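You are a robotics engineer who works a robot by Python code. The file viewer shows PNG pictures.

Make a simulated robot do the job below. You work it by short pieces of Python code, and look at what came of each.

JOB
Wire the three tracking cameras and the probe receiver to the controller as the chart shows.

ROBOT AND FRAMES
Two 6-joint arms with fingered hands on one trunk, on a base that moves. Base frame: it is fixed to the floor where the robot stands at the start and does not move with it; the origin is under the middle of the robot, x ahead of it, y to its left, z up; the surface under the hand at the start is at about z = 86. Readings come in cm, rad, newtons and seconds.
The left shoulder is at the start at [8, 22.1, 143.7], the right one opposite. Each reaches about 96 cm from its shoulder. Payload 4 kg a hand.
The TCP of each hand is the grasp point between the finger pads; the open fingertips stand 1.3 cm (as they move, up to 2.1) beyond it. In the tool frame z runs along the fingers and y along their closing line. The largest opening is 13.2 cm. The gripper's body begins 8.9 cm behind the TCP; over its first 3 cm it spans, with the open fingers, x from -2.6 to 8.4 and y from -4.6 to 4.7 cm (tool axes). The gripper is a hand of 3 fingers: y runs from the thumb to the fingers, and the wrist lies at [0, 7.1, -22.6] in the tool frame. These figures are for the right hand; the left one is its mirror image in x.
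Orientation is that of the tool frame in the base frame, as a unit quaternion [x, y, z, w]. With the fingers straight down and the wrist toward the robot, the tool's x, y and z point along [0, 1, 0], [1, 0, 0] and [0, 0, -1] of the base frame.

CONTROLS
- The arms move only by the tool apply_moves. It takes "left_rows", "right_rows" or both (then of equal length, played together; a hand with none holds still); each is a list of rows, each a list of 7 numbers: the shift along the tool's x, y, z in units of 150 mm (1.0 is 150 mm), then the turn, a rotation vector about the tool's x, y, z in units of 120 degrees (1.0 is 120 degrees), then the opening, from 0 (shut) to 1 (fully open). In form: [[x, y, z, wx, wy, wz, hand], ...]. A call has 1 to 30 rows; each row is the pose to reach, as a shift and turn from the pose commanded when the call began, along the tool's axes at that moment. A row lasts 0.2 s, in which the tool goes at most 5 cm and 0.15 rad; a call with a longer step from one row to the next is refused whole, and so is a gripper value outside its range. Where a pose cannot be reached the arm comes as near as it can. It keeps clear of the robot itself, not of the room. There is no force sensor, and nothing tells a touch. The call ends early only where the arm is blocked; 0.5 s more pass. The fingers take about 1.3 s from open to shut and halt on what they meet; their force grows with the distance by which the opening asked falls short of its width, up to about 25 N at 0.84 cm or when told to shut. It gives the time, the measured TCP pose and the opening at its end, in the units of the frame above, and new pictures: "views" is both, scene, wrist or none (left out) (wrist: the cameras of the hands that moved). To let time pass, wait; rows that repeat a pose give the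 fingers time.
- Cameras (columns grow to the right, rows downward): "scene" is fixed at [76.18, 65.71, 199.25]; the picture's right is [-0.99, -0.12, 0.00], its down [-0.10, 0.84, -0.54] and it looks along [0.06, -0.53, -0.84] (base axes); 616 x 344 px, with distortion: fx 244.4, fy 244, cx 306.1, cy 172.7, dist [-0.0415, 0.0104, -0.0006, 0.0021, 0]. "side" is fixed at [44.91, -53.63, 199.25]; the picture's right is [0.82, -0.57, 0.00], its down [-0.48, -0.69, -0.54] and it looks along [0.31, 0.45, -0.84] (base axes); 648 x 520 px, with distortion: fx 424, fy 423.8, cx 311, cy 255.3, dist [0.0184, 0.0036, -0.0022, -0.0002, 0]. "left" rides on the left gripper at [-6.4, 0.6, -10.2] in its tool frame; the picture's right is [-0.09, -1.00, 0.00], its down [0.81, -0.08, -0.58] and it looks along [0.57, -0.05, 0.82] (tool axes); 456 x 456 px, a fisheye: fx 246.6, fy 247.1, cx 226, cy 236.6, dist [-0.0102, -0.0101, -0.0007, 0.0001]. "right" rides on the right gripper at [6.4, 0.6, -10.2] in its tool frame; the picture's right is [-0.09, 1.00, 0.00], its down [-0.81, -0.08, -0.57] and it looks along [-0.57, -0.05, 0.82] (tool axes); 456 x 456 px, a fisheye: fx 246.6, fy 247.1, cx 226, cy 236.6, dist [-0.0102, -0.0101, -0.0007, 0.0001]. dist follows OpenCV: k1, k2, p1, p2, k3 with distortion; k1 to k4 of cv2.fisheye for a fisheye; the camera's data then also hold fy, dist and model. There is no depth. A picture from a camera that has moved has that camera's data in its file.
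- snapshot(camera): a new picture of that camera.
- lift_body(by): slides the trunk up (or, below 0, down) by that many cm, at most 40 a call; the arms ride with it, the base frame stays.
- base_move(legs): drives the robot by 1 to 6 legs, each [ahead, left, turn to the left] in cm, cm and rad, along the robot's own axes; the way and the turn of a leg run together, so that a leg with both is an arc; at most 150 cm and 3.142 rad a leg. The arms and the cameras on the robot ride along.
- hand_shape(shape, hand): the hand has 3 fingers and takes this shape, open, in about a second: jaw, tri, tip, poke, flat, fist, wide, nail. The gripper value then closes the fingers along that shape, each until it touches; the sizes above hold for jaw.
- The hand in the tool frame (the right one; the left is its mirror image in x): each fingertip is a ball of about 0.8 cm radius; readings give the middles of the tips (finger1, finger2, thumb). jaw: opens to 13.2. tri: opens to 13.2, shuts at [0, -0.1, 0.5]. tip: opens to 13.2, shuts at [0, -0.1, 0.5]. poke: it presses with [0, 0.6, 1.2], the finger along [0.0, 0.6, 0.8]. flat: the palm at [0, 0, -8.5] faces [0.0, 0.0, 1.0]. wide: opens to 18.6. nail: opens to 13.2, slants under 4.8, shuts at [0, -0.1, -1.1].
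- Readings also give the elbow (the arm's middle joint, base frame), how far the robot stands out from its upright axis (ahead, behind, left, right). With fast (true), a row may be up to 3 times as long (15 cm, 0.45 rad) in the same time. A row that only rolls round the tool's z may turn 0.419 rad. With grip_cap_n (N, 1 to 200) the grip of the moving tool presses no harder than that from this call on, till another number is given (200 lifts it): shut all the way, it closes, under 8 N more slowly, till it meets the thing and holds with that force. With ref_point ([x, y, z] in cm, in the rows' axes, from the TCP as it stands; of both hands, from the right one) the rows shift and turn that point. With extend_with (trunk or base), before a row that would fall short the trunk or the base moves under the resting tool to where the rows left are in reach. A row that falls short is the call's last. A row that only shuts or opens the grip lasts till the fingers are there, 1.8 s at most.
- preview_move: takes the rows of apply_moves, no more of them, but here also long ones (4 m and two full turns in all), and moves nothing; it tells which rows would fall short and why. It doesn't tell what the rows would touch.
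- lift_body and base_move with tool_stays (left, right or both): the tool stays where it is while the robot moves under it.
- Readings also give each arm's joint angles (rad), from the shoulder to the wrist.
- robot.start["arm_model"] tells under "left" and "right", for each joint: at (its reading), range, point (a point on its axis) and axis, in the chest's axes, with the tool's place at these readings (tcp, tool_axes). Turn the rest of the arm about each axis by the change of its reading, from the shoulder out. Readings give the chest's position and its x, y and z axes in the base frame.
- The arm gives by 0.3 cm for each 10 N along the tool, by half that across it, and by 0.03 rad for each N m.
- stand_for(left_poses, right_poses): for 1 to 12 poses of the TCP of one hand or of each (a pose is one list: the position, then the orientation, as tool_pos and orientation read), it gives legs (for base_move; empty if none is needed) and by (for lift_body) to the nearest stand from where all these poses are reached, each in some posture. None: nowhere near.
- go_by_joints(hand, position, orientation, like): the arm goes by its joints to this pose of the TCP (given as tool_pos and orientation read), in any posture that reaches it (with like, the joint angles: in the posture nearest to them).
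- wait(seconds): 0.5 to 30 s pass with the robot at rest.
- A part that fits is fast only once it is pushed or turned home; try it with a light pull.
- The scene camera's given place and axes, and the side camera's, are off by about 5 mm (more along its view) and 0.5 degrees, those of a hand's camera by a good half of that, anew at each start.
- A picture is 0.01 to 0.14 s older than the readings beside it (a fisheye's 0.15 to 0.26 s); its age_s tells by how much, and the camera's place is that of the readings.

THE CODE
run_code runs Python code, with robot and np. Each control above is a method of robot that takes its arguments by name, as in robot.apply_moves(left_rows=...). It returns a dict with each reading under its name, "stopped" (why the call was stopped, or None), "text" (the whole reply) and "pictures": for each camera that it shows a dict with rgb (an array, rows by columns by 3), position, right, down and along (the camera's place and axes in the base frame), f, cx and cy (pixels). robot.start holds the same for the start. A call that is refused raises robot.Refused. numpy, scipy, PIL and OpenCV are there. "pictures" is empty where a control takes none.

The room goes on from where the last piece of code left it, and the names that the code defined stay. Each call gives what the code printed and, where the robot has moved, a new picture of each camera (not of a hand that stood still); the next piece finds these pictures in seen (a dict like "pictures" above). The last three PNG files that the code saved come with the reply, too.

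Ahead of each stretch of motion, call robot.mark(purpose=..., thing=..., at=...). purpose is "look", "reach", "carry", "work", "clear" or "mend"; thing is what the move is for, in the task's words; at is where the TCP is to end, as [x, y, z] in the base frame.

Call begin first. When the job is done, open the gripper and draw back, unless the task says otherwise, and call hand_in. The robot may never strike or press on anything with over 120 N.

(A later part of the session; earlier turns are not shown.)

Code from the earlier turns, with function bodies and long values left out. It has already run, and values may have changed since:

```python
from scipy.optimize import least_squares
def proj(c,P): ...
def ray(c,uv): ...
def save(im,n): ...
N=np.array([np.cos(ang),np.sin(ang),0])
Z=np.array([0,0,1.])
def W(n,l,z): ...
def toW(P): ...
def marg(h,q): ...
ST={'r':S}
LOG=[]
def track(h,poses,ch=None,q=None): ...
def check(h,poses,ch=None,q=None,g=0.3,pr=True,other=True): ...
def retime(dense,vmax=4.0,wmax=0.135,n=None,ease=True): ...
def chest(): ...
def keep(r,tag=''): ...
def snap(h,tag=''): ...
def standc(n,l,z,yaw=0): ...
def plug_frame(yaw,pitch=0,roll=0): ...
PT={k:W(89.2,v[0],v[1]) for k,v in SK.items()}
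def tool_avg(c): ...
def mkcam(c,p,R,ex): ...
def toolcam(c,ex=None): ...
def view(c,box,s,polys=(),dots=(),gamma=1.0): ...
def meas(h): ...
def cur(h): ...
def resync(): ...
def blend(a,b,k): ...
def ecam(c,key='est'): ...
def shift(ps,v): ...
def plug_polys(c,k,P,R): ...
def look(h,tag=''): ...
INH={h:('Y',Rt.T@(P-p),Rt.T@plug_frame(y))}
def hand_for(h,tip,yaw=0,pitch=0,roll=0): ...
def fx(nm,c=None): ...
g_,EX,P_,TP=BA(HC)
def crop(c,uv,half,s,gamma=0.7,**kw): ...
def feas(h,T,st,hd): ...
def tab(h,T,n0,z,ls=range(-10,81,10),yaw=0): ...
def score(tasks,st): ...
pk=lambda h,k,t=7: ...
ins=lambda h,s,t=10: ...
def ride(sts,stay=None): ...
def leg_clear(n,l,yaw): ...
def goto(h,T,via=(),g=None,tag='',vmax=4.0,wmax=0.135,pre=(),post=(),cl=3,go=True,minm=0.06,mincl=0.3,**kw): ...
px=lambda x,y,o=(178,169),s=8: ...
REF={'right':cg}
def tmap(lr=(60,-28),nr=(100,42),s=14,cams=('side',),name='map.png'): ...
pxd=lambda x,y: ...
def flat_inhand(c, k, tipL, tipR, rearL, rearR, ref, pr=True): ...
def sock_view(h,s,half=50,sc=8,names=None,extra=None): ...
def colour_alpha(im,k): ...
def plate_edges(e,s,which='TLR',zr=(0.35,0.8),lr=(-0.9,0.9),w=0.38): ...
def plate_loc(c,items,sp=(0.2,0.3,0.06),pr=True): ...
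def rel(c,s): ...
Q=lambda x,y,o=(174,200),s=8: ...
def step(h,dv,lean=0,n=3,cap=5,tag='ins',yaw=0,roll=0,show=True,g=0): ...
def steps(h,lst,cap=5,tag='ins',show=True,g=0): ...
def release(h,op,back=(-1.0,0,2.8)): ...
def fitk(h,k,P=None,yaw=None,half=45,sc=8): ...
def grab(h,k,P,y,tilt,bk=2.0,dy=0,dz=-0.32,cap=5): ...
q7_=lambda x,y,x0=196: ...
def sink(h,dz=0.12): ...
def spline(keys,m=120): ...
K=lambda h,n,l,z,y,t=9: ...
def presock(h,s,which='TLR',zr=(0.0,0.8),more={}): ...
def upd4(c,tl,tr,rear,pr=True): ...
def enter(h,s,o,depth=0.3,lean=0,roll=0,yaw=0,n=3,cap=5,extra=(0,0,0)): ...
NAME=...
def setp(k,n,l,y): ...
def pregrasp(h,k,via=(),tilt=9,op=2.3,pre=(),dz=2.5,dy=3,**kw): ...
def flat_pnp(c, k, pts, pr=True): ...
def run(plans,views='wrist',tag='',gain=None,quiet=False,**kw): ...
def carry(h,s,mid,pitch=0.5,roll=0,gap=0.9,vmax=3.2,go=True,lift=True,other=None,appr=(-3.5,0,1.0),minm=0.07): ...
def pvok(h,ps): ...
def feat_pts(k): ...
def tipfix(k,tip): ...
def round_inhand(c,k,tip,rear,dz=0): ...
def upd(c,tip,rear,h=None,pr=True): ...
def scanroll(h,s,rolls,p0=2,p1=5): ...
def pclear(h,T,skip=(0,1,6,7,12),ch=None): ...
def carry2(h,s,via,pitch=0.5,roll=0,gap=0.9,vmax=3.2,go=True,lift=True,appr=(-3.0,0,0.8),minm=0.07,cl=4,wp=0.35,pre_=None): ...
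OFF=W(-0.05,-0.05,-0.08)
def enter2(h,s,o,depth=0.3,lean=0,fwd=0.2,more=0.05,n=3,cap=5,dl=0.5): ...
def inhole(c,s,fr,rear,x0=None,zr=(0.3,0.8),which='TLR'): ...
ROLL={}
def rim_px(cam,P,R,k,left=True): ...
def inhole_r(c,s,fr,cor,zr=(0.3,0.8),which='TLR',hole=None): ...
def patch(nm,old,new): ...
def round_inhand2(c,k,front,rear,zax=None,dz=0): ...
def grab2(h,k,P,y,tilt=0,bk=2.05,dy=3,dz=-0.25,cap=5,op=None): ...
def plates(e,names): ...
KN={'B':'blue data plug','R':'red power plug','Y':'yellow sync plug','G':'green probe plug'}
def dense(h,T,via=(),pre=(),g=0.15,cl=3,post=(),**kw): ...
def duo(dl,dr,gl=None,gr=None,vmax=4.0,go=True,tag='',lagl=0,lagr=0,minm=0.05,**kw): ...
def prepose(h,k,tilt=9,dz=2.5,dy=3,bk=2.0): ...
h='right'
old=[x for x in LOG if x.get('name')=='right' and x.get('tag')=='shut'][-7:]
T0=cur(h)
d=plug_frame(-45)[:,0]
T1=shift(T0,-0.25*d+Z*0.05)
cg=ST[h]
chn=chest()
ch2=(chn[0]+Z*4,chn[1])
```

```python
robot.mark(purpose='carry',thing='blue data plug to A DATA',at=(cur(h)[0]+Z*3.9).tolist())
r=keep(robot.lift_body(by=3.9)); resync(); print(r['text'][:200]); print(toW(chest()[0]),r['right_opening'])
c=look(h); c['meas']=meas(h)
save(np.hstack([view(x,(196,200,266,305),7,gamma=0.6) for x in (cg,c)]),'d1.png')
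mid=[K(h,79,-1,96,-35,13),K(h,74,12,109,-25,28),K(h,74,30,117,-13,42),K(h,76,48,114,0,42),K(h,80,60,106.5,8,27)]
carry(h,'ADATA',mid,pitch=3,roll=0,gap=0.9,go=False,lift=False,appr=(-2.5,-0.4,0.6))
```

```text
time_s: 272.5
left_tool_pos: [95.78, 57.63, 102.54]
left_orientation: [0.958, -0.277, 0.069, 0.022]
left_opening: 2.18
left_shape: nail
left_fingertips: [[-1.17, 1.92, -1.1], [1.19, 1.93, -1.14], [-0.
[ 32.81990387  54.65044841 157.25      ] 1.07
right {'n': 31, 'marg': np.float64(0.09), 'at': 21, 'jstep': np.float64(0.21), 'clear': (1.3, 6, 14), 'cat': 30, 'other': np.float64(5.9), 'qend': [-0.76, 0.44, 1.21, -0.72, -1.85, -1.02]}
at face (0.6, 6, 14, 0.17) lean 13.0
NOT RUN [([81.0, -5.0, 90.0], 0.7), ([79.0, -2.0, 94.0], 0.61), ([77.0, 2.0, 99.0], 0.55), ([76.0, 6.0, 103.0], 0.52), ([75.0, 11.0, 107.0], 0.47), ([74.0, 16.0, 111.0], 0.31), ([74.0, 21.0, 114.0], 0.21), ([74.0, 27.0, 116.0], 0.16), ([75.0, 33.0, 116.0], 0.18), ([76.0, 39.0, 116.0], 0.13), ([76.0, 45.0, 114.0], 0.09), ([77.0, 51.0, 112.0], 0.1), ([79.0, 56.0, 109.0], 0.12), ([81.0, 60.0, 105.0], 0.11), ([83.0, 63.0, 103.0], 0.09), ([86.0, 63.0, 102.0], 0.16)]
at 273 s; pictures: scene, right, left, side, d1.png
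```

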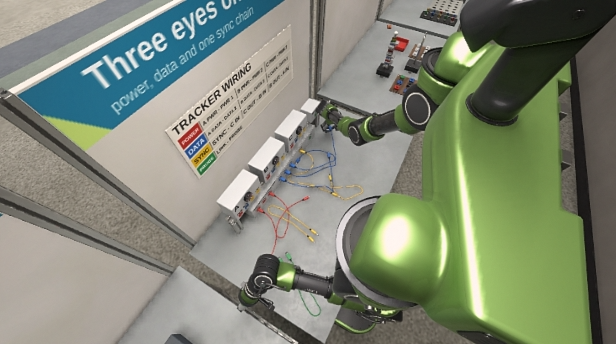

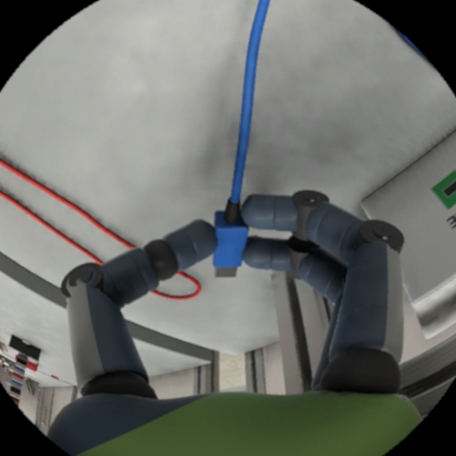

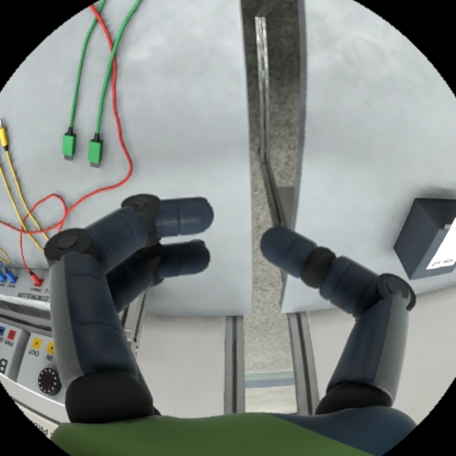

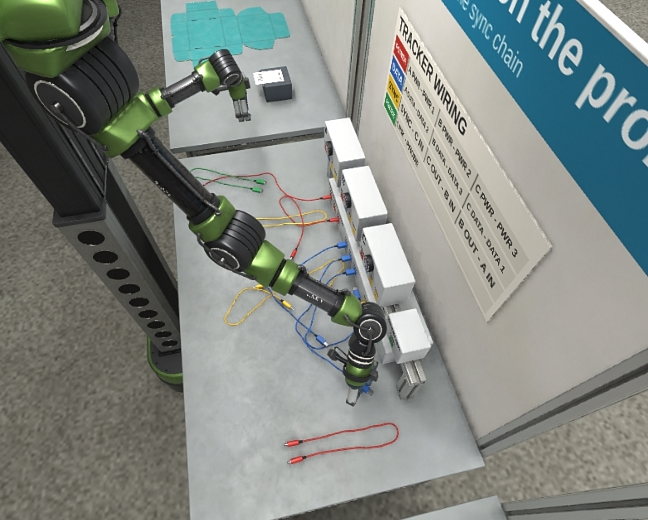

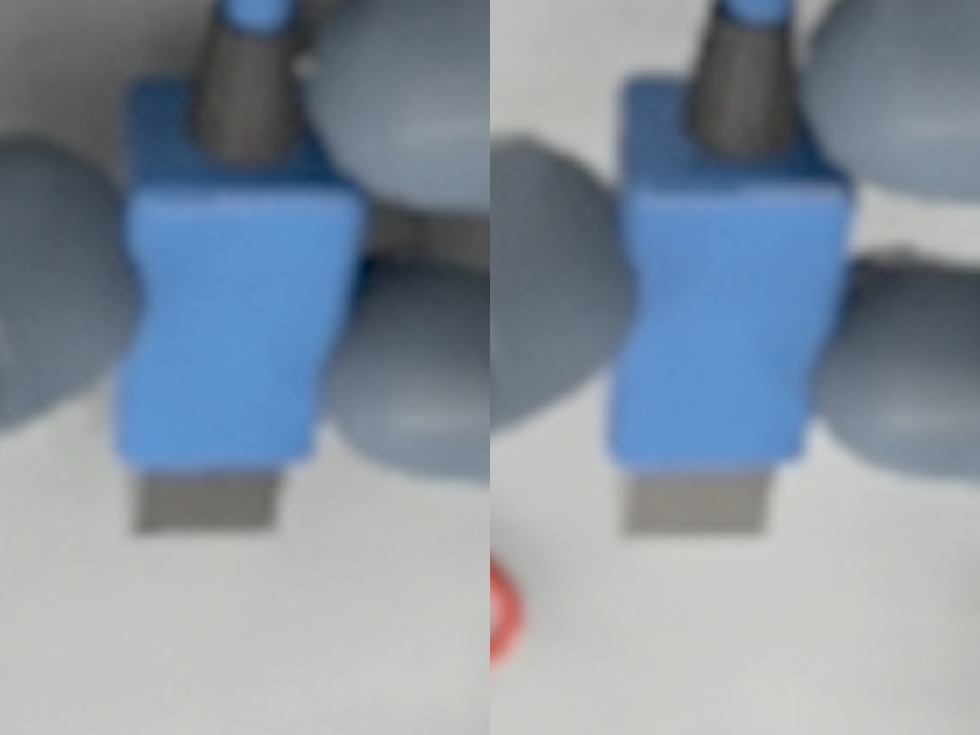

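```python
_carry=carry
def carry(h,s,mid,pitch=0.5,roll=0,gap=0.9,vmax=3.2,go=True,lift=True,appr=(-3.5,0,1.0),minm=0.07,yaw=0,pre=None,cap=5):
    S=PT[s]; Tp=hand_for(h,S-gap*N-OFF,yaw,pitch,roll); T0=cur(h)
    if pre is None: pre=[shift(T0,Z*0.8*i) for i in (1,2,3)] if lift else []
    ps=pre+retime(spline([pre[-1] if pre else T0]+list(mid)+[shift(Tp,W(*appr)),Tp]),vmax,0.11); d=check(h,ps,g=0.1); print('at face',pclear(h,shift(Tp,gap*N)),'lean %.1f'%np.degrees(np.arcsin(Tp[1][:,2]@N))); pv_=pvok(h,ps)
    if not(go and d and d['marg']>minm and d['clear'][0]>0.1 and d['other']>1.5 and d['jstep']<0.4 and 'short' not in pv_.lower().replace('none falls short','')):
        if d: print('NOT RUN',[(toW(p[0]).round(0).tolist(),float(round(marg(h,q),2))) for p,q in zip(ps[::2],track(h,ps)[::2])])
        return False
    robot.mark(purpose='carry',thing=KN[INH[h][0]]+' to '+NAME[s],at=Tp[0].tolist())
    r=run({h:(ps,0)},tag='pre'+s,grip_cap_n=cap); return not r['bad']
print(NAME)
ok=carry(h,'ADATA',mid,pitch=2,roll=0,gap=1.0,lift=False,appr=(-2.5,-0.4,0.6))
if ok: c=presock(h,'ADATA')
```

```text
{'P1': 'PWR 1', 'P2': 'PWR 2', 'P3': 'PWR 3', 'D1': 'DATA 1', 'D2': 'DATA 2', 'D3': 'DATA 3', 'SYNC': 'SYNC', 'PROBE': 'PROBE', 'LINK': 'LINK', 'APWR': 'A PWR', 'ADATA': 'A DATA', 'AIN': 'A IN', 'AOUT': 'A OUT', 'BPWR': 'B PWR', 'BDATA': 'B DATA', 'BIN': 'B IN', 'BOUT': 'B OUT', 'CPWR': 'C PWR', 'CDATA': 'C DATA', 'CIN': 'C IN', 'COUT': 'C OUT'}
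right {'n': 31, 'marg': np.float64(0.08), 'at': 28, 'jstep': np.float64(0.21), 'clear': (1.4, 6, 14), 'cat': 30, 'other': np.float64(5.9), 'qend': [-0.76, 0.45, 1.2, -0.71, -1.86, -1.04]}
at face (0.5, 6, 14, 0.16) lean 12.0
preview: every row is in reach
right W [ 84.91  63.37 101.94] err [-0.59 -0.12 -0.14] [-0.2  0.3  0.6] open 0.91 [[1.26, 1.25, -1.09], [-1.23, 1.27, -1.05], [0.05, -1.42, -1.16]] t 280.7
loc-cmd [-0.24 -0.04 -0.14] loc-meas [ 0.05  0.02 -0.07] res {'T': 0.0, 'L': 0.01, 'R': 0.01}
tip-socket [-1.49 -0.02 -0.14] yaw 0.4 pitch 1.8 roll -0.2 lean 11.8
at 281 s; pictures: scene, right, side, d1.png
```

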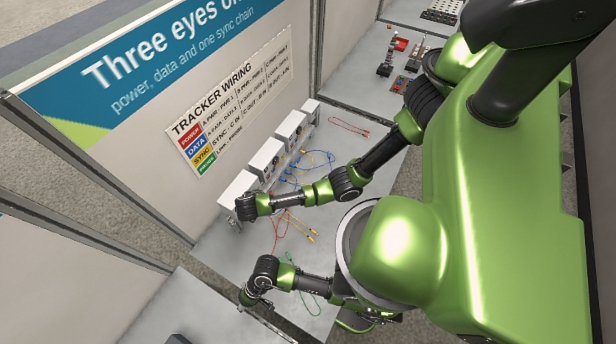

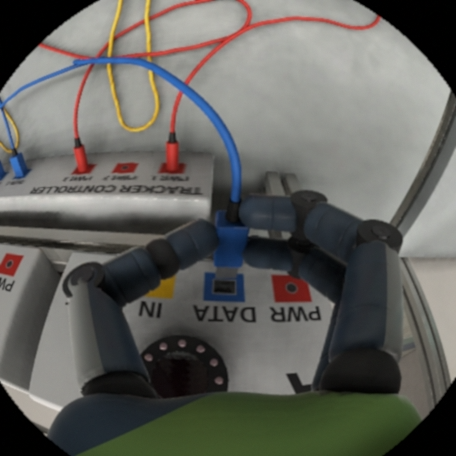

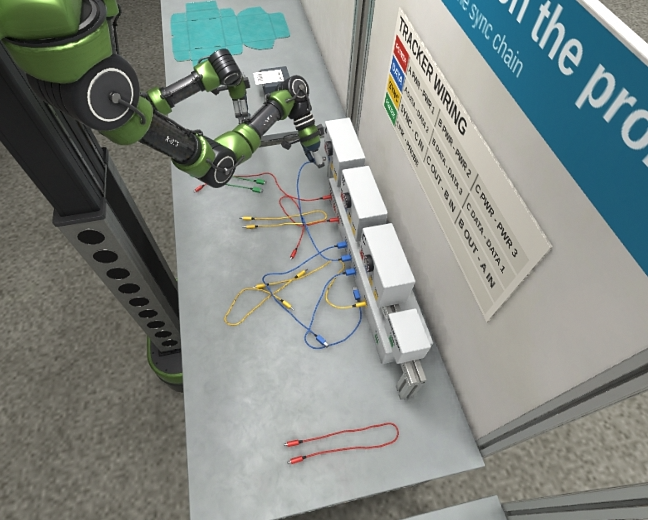

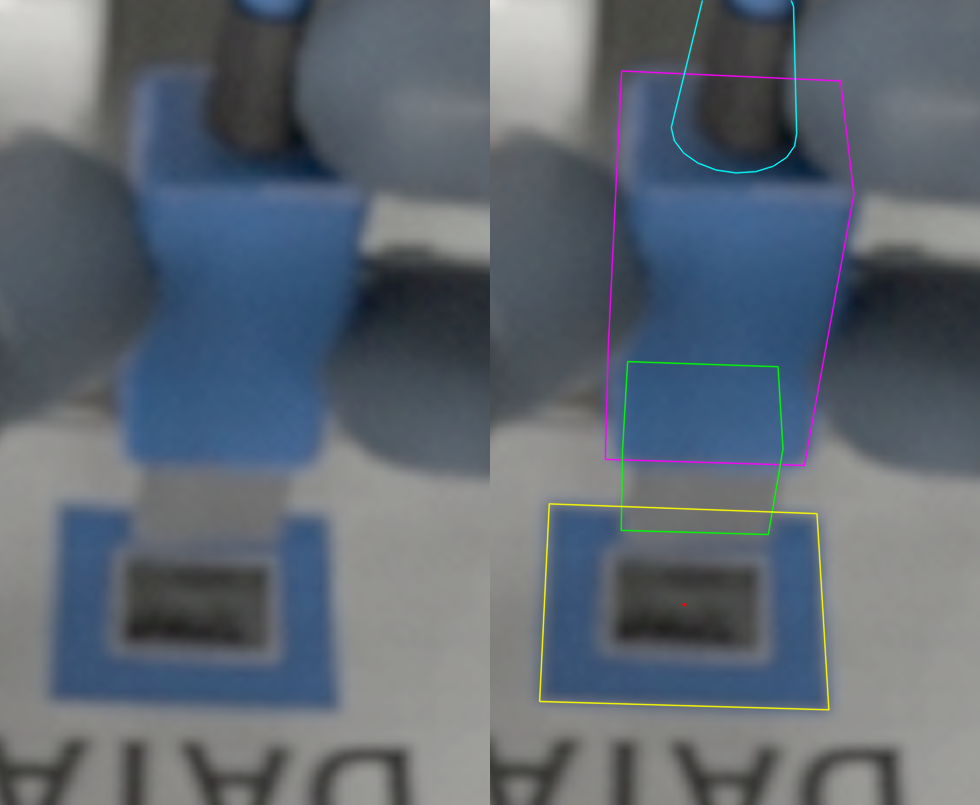

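```python
pts=np.array([q7_(*p) for p in [(136,541),(281,541),(123,467),(320,467),(133,192),(367,195),(140,72)]])
I0=INH[h]; I1=flat_pnp(c,'B',pts); INH[h]=I1; o=rel(c,'ADATA'); INH[h]=I0
upd4(c,pts[0],pts[1],(pts[4]+pts[5])/2); o=rel(c,'ADATA')
save(np.hstack([view(c,(196,200,266,305),7,gamma=0.6,polys=plug_polys(toolcam(c),*I)) for I in (I1,INH[h])]),'d1.png')
```

```text
pnp shift [ 0.02  0.04 -0.11  0.1   0.25 -0.58] rms 0.534 mid [-0.52 -0.03 -0.79] tip [-2.89 -0.42 -0.38]
tip-socket [-1.54  0.01 -0.03] yaw 0.5 pitch 2.0 roll -0.7 lean 11.8
in hand: fwd 0.08 left 0.03 yaw 0.1 pitch 0.6
roll by edge -1.9
tip-socket [-1.41  0.01 -0.11] yaw 0.5 pitch 2.4 roll -0.2 lean 11.8
at 281 s; pictures: d1.png
```

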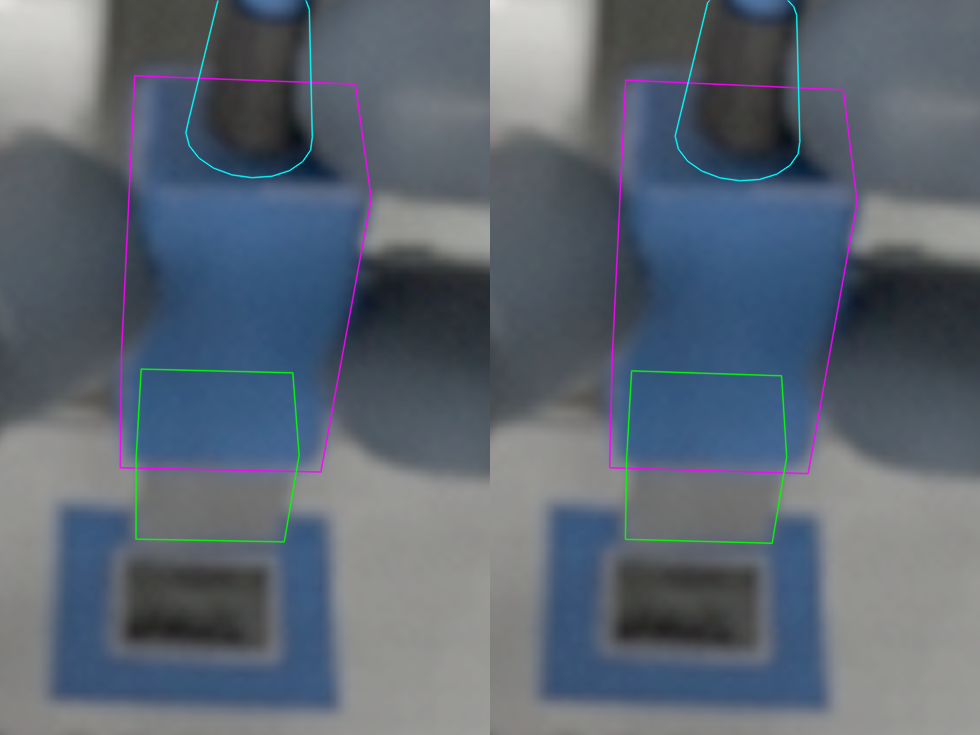

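```python
c=enter(h,'ADATA',np.array([-1.45,0.01,-0.16]),depth=0.5,lean=0,roll=1.5,yaw=-0.5,n=4)
```

```text
clear (0.2, 6, 14, 0.18)
right W [ 86.69  63.58 101.93] err [-0.47  0.11 -0.24] [0.1 0.1 0.2] open 1.02 [[1.23, 1.45, -1.08], [-1.23, 1.27, -1.05], [0.05, -1.42, -1.16]] t 282.3
at 283 s; pictures: scene, right, side, d1.png
```

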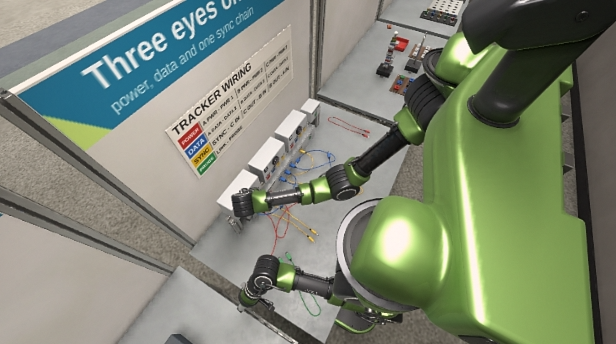

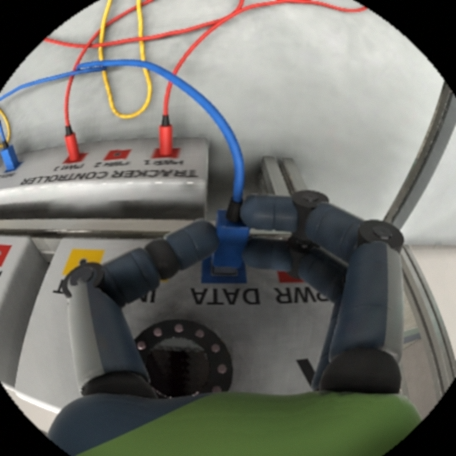

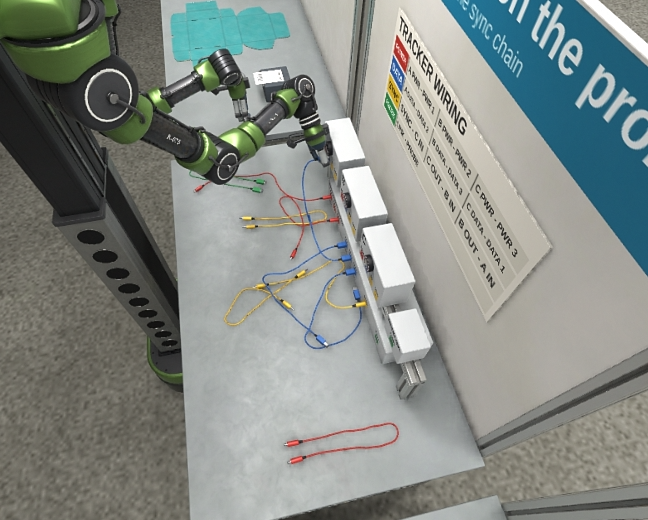

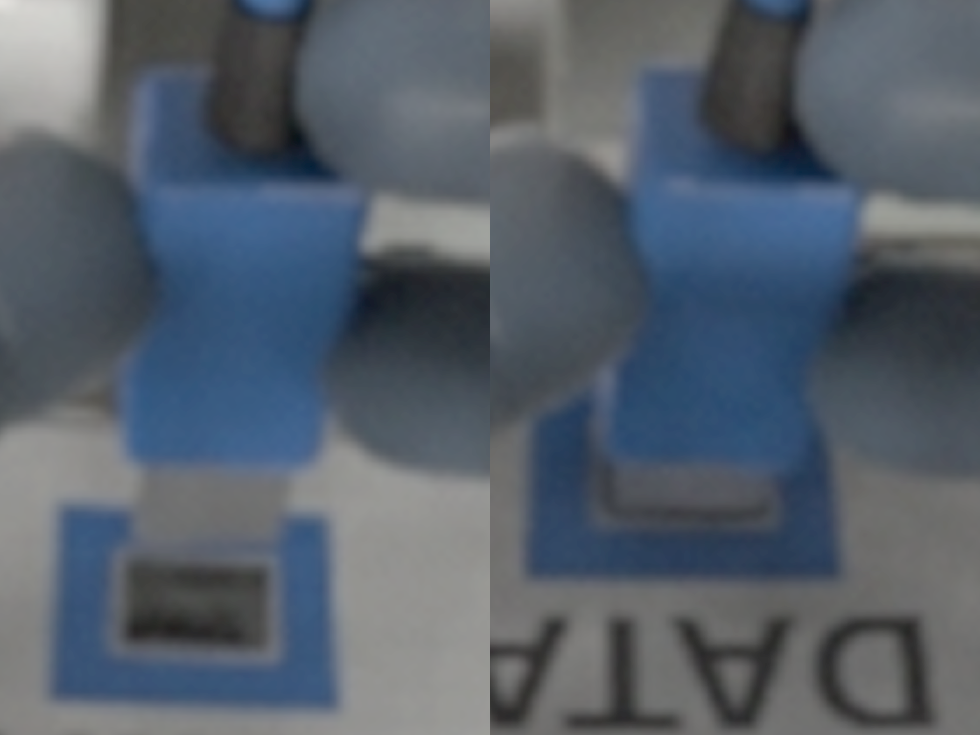

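```python
ROLL['ADATA']=0
x=inhole(c,'ADATA',(705,468),(742,192))
```

```text
loc-cmd [-0.39  0.12 -0.19] loc-meas [0.07 0.   0.04] res {'T': -0.0, 'L': -0.01, 'R': -0.01}
gap 0.73 yaw -2.8 pitch 2.3 res [-1.6 -0.3  0.3  0. ] mid in tool [-0.59 -0.09 -0.71] was [-0.63 -0.04 -0.68] grip off axis [ 0.13 -0.11]
at 283 s; pictures: none, as the robot has not moved
```

```python
robot.mark(purpose='work',thing='press blue data plug home in A DATA',at=(cur(h)[0]+W(1.1,-0.1,0.15)).tolist())
c=steps(h,[((0.15,-0.13,0.18),1.5,2),((0.95,0,0.0),1.5,4)],cap=7)
```

```text
clear (-0.5, 6, 17, 0.22)
right W [ 86.86  63.54 102.16] err [-1.43  0.2  -0.2 ] [-0.2  0.9  0.4] open 1.02 [[1.18, 1.53, -1.07], [-1.18, 1.28, -1.03], [0.05, -1.36, -1.22]] t 284.2
at 284 s; pictures: scene, side, d1.png
```

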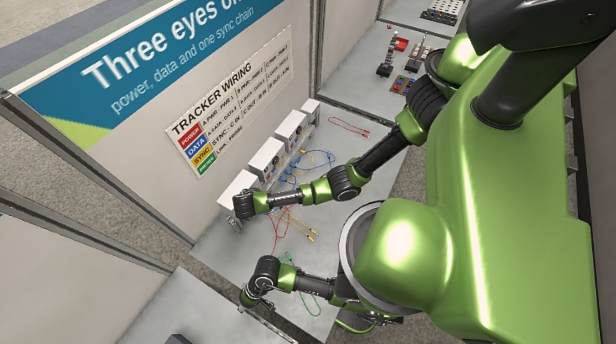

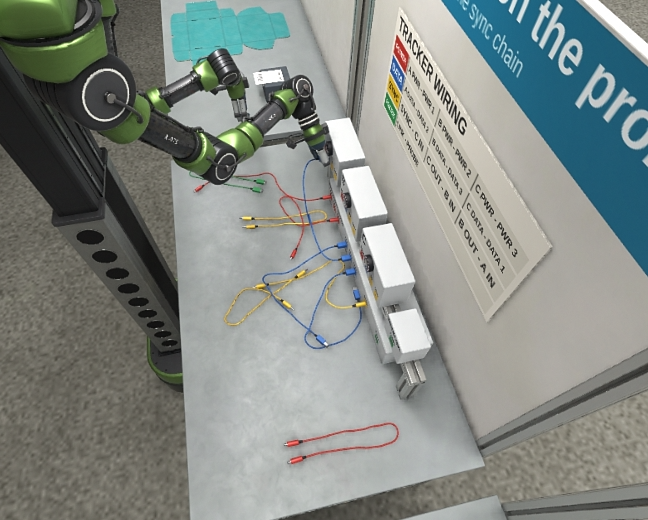

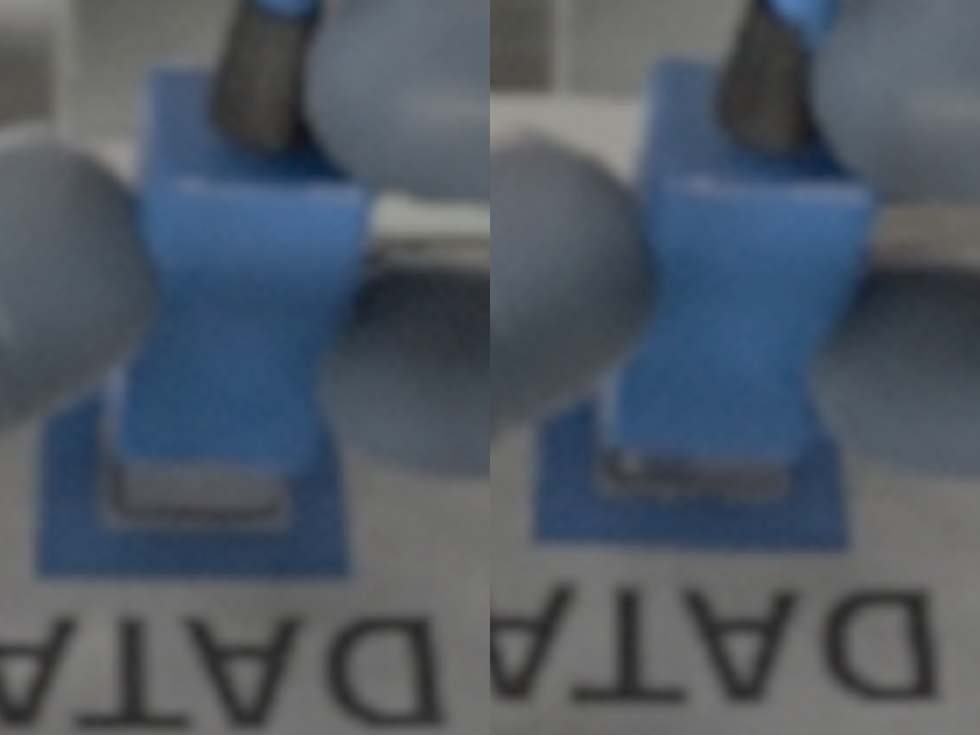

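```python
x=inhole(c,'ADATA',(708,455),(756,190))
e=ecam(c,'loc'); Tl_=c['loc']; print(pclear(h,Tl_))
save(view(c,(0,150,456,420),4,gamma=0.6),'a.png')
s_=fx('side',snap('side')); save(crop(s_,proj(s_,PT['ADATA']),50,10,gamma=0.7),'b.png')
```

```text
loc-cmd [-1.07  0.02  0.3 ] loc-meas [ 0.36 -0.18  0.5 ] res {'T': -0.08, 'L': -0.42, 'R': -0.42}
gap -0.55 yaw -3.7 pitch 7.9 res [-0.7 -0.1 -0.1 -0. ] mid in tool [-1.25 -0.08  0.22] was [-0.63 -0.04 -0.68] grip off axis [ 0.09 -0.2 ]
(-0.1, 6, 14, 0.2)
crop origin 278 107 scale 10
at 284 s; pictures: a.png, b.png
```

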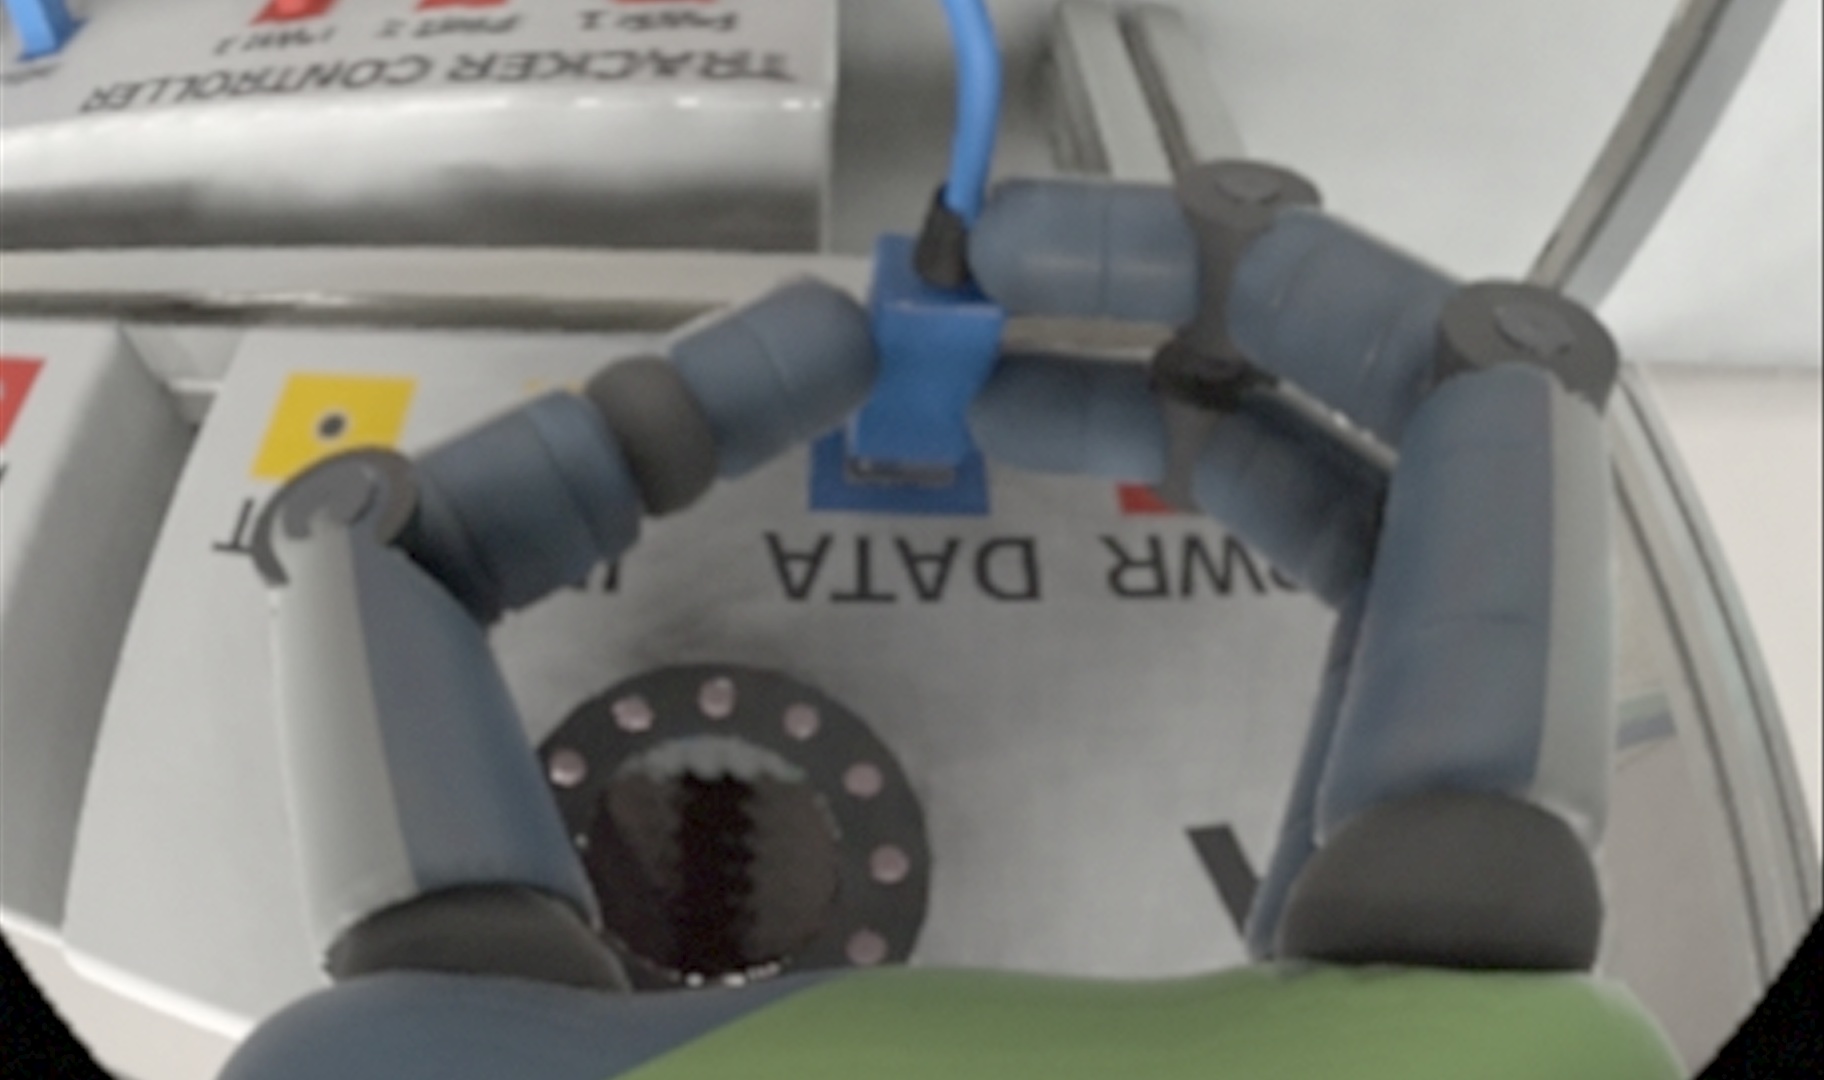

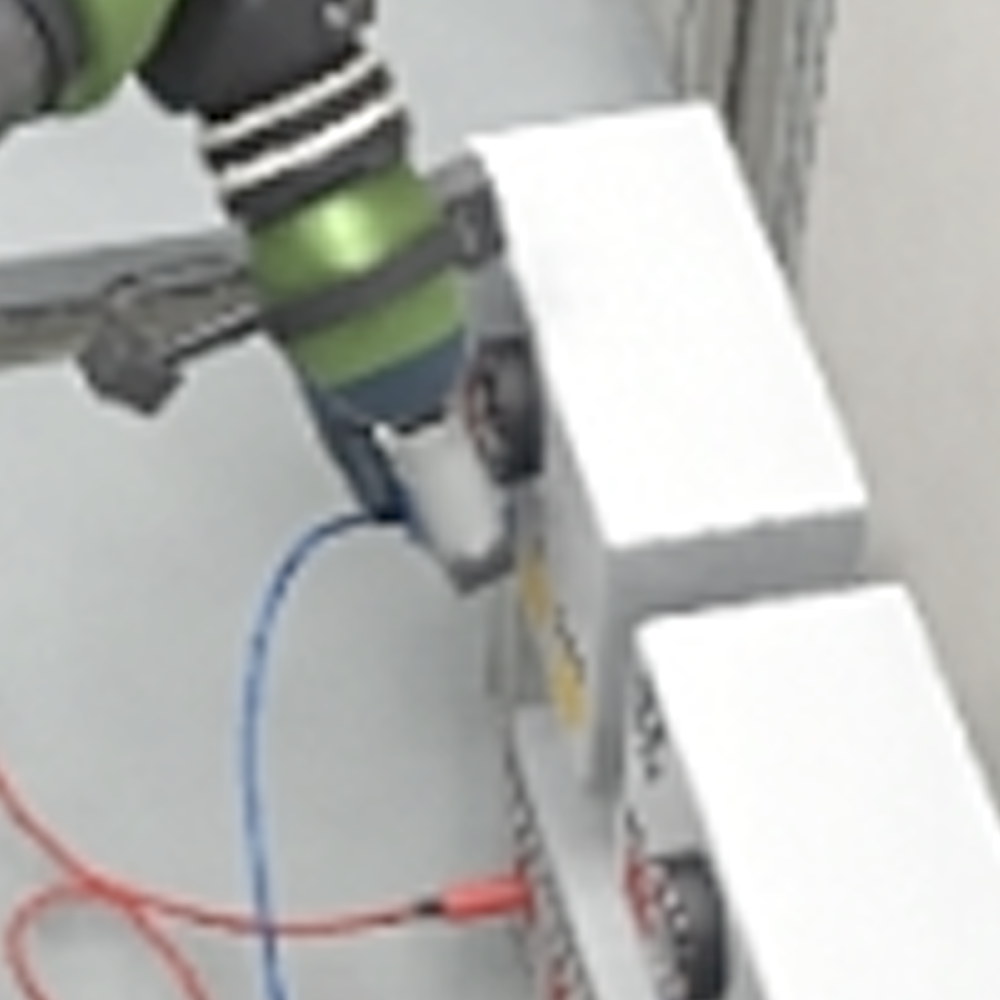

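```python
def plate_loc(c,items,sp=(0.12,0.3,0.08),pr=True):
    p0=c['meas'][0]+OFF; R0=blend(blend(c['est'],c['meas'],0.7),tool_avg(c),0.6)[1]; h=c['name']; x=np.zeros(3)
    cam=lambda x:mkcam(c,p0+W(*x),R0,EX[h])
    for it in range(2):
        Es=[q for s,kw in items.items() for q in plate_edges(cam(x),s,**kw)]
        def res(x):
            e=cam(x); r=[]
            for P,nrm,uv,E,off in Es:
                v=ray(e,uv); X=e['position']+v*((P-e['position'])@N)/(v@N); r.append((X-P)@nrm/0.025)
            return np.r_[r,x/np.array(sp)]
        x=least_squares(res,x).x
    c['loc']=(p0+W(*x),R0)
    if pr: print('loc-cmd',toW(c['loc'][0]-c['est'][0]).round(2),'loc-meas',toW(c['loc'][0]-c['meas'][0]).round(2),'res',dict(zip([q[3] for q in Es],(res(x)*0.025).round(2).tolist())))
    return ecam(c,'loc')
x=inhole(c,'ADATA',(708,455),(756,190),zr=(0.5,0.9))
e=ecam(c,'loc'); S=PT['ADATA']; R=plug_frame(x[1],x[2]); Pp=S-R[:,0]*(x[0]+1.35)
save(np.hstack([view(c,(196,200,266,305),7,gamma=0.5),view(c,(196,200,266,305),7,gamma=0.5,polys=plug_polys(e,'B',Pp,R)+plates(e,['ADATA']))]),'d1.png')
```

```text
loc-cmd [-1.42  0.17 -0.24] loc-meas [ 0.01 -0.03 -0.04] res {'T': -0.0, 'L': 0.0, 'R': 0.0}
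gap 0.51 yaw -3.5 pitch 3.4 res [-1.1 -0.2  0.2  0. ] mid in tool [-0.69 -0.04 -0.49] was [-0.63 -0.04 -0.68] grip off axis [ 0.15 -0.15]
at 284 s; pictures: d1.png
```

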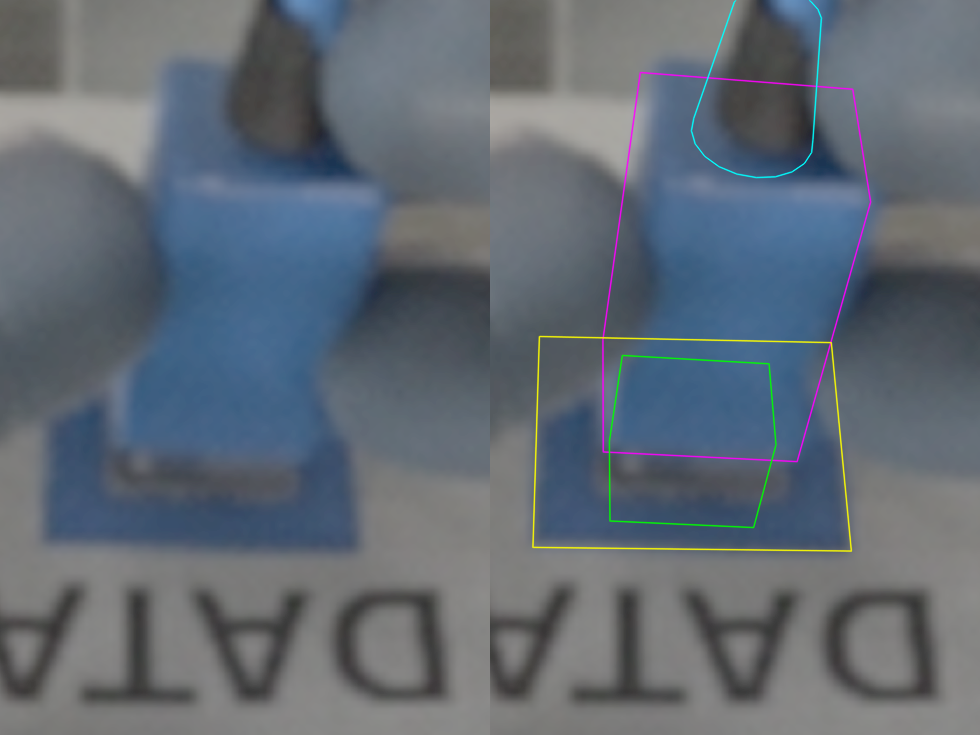

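```python
c=steps(h,[((-0.65,-0.22,0.15),0,2),((0.0,-0.06,0.05),0,1),((0.65,-0.03,0.0),0.5,4)],cap=7)
```

```text
clear (-0.4, 6, 17, 0.23)
right W [ 87.17  63.22 102.22] err [-1.13  0.19 -0.34] [-0.3  0.7  0.6] open 0.94 [[1.18, 1.53, -1.07], [-1.22, 1.48, -0.96], [0.01, -1.18, -1.23]] t 285.8
at 286 s; pictures: scene, right, side, d1.png
```

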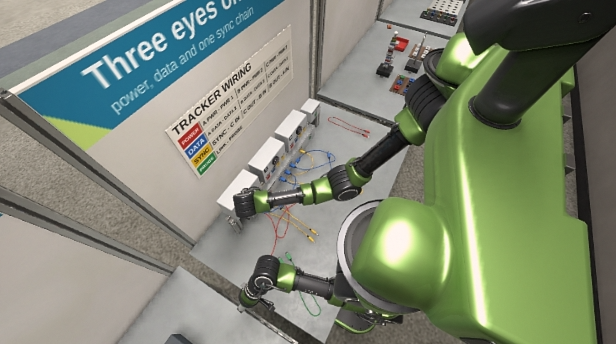

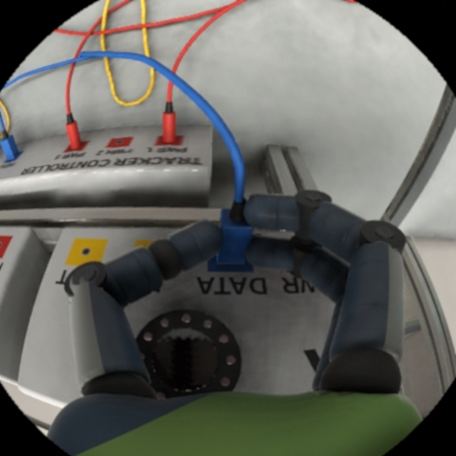

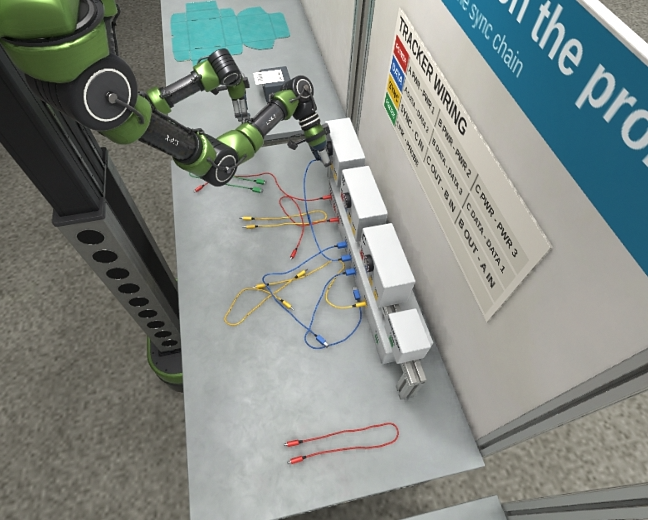

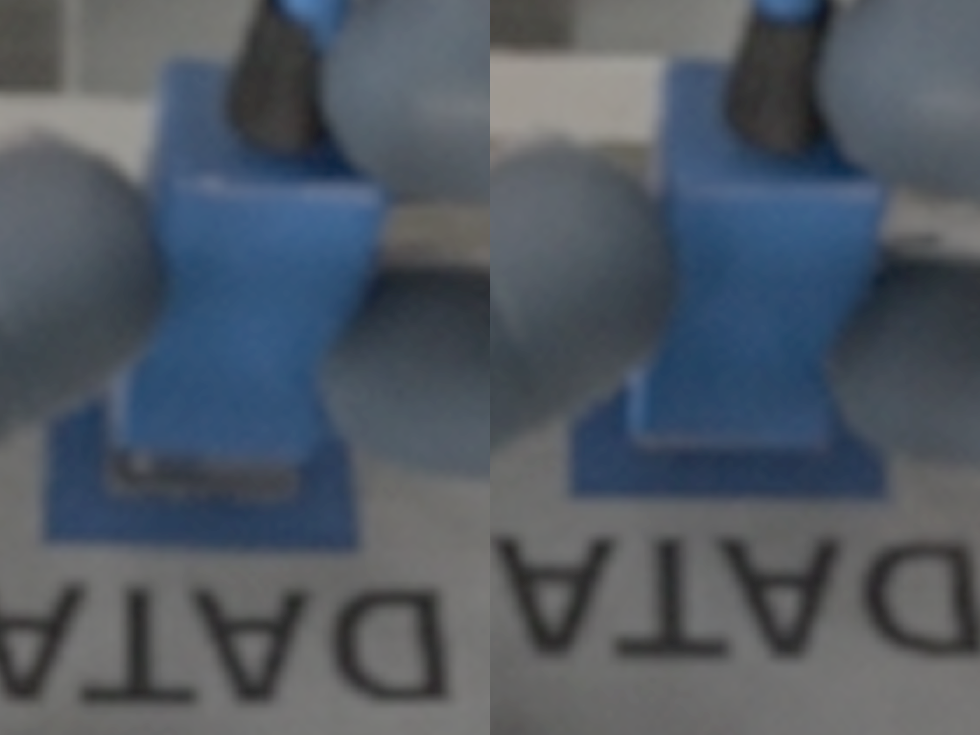

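```python
x=inhole(c,'ADATA',(731,441),(770,190),zr=(0.55,0.9))
cs=[x for x in LOG if x.get('name')=='right' and 'meas' in x and x.get('tag')=='ins' and 27<toW(x['meas'][0])[1]<39 and toW(x['meas'][0])[0]>86.95]
save(np.hstack([view(x,(196,200,266,290),4,gamma=0.5) for x in cs[-5:]+[c]]),'a.png'); print([toW(x['meas'][0]).round(2).tolist() for x in cs[-5:]])
```

```text
loc-cmd [-1.    0.21 -0.29] loc-meas [0.13 0.02 0.06] res {'T': -0.01, 'L': -0.0, 'R': -0.0}
gap 0.07 yaw -0.4 pitch 1.7 res [-0.3 -0.   0.   0. ] mid in tool [-0.71  0.12 -0.38] was [-0.63 -0.04 -0.68] grip off axis [ 0.01 -0.06]
[[87.11, 28.31, 89.19], [87.02, 28.29, 89.38], [87.2, 33.43, 89.22], [87.09, 33.31, 89.24], [87.03, 38.33, 89.38]]
at 286 s; pictures: a.png
```

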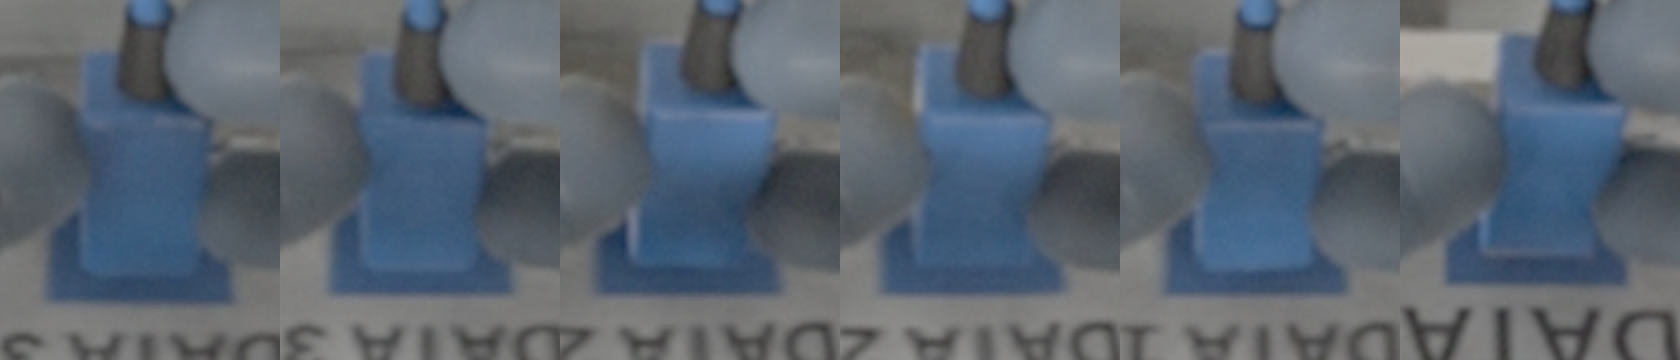

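```python
c=steps(h,[((-0.3,0.0,0.05),0.8,1),((0.65,-0.02,0.0),0.7,3)],cap=7)
```

```text
clear (-0.6, 6, 17, 0.24)
right W [ 87.31  63.27 102.39] err [-1.35  0.27 -0.23] [-0.3  0.8  0.8] open 0.95 [[1.18, 1.53, -1.07], [-1.22, 1.48, -0.96], [0.01, -1.18, -1.23]] t 287.1
at 287 s; pictures: scene, side, d1.png
```

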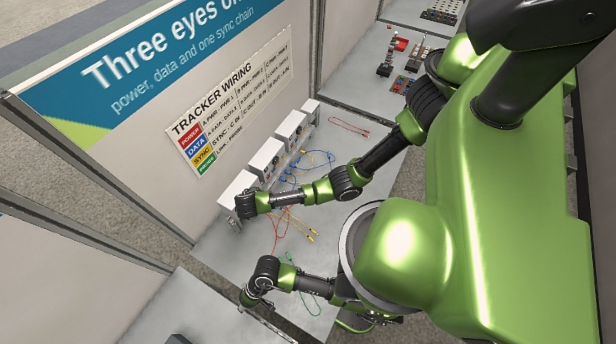

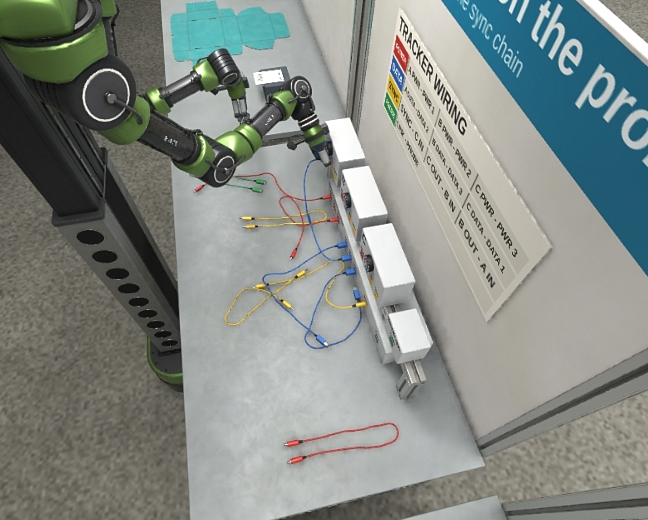

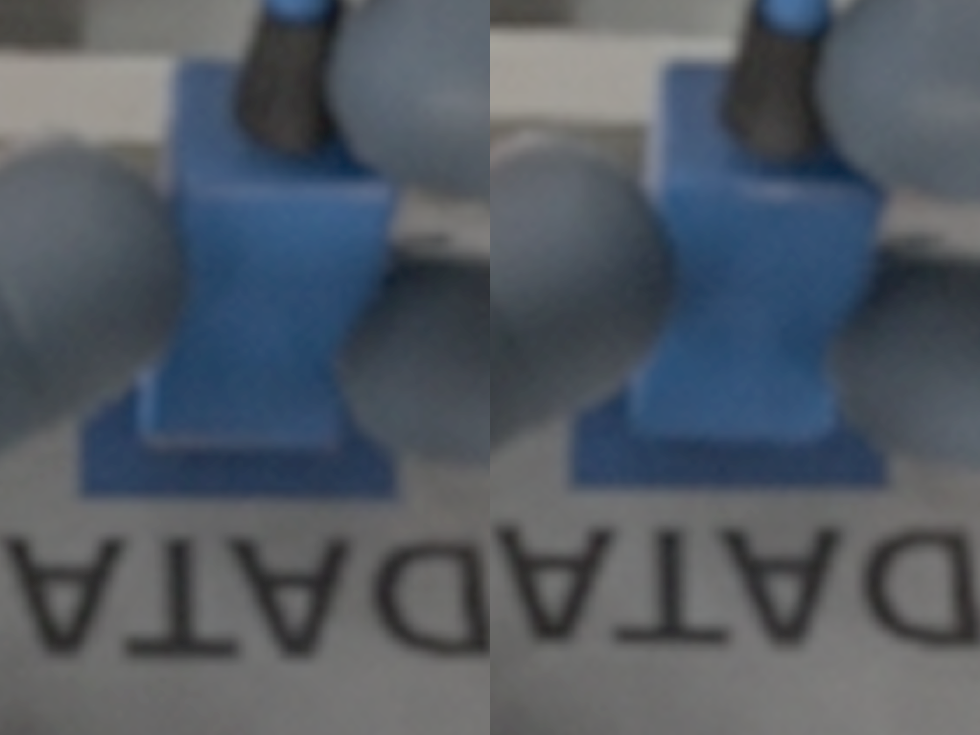

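```python
robot.mark(purpose='work',thing='check blue data plug in A DATA with a light pull',at=(cur(h)[0]+W(-1.6,0,0)).tolist())
c=steps(h,[((-1.6,0.08,-0.05),0,4)],cap=7)
tmap(lr=(60,-10),nr=(94,46),s=22,cams=('side',))
```

```text
clear (0.3, 6, 14, 0.21)
right W [ 87.2   63.21 102.41] err [ 0.13  0.12 -0.15] [0.  0.  0.1] open 0.87 [[1.21, 1.31, -1.15], [-1.22, 1.48, -0.96], [0.05, -1.21, -1.18]] t 288.3
at 288 s; pictures: scene, left, side, d1.png, map.png
```

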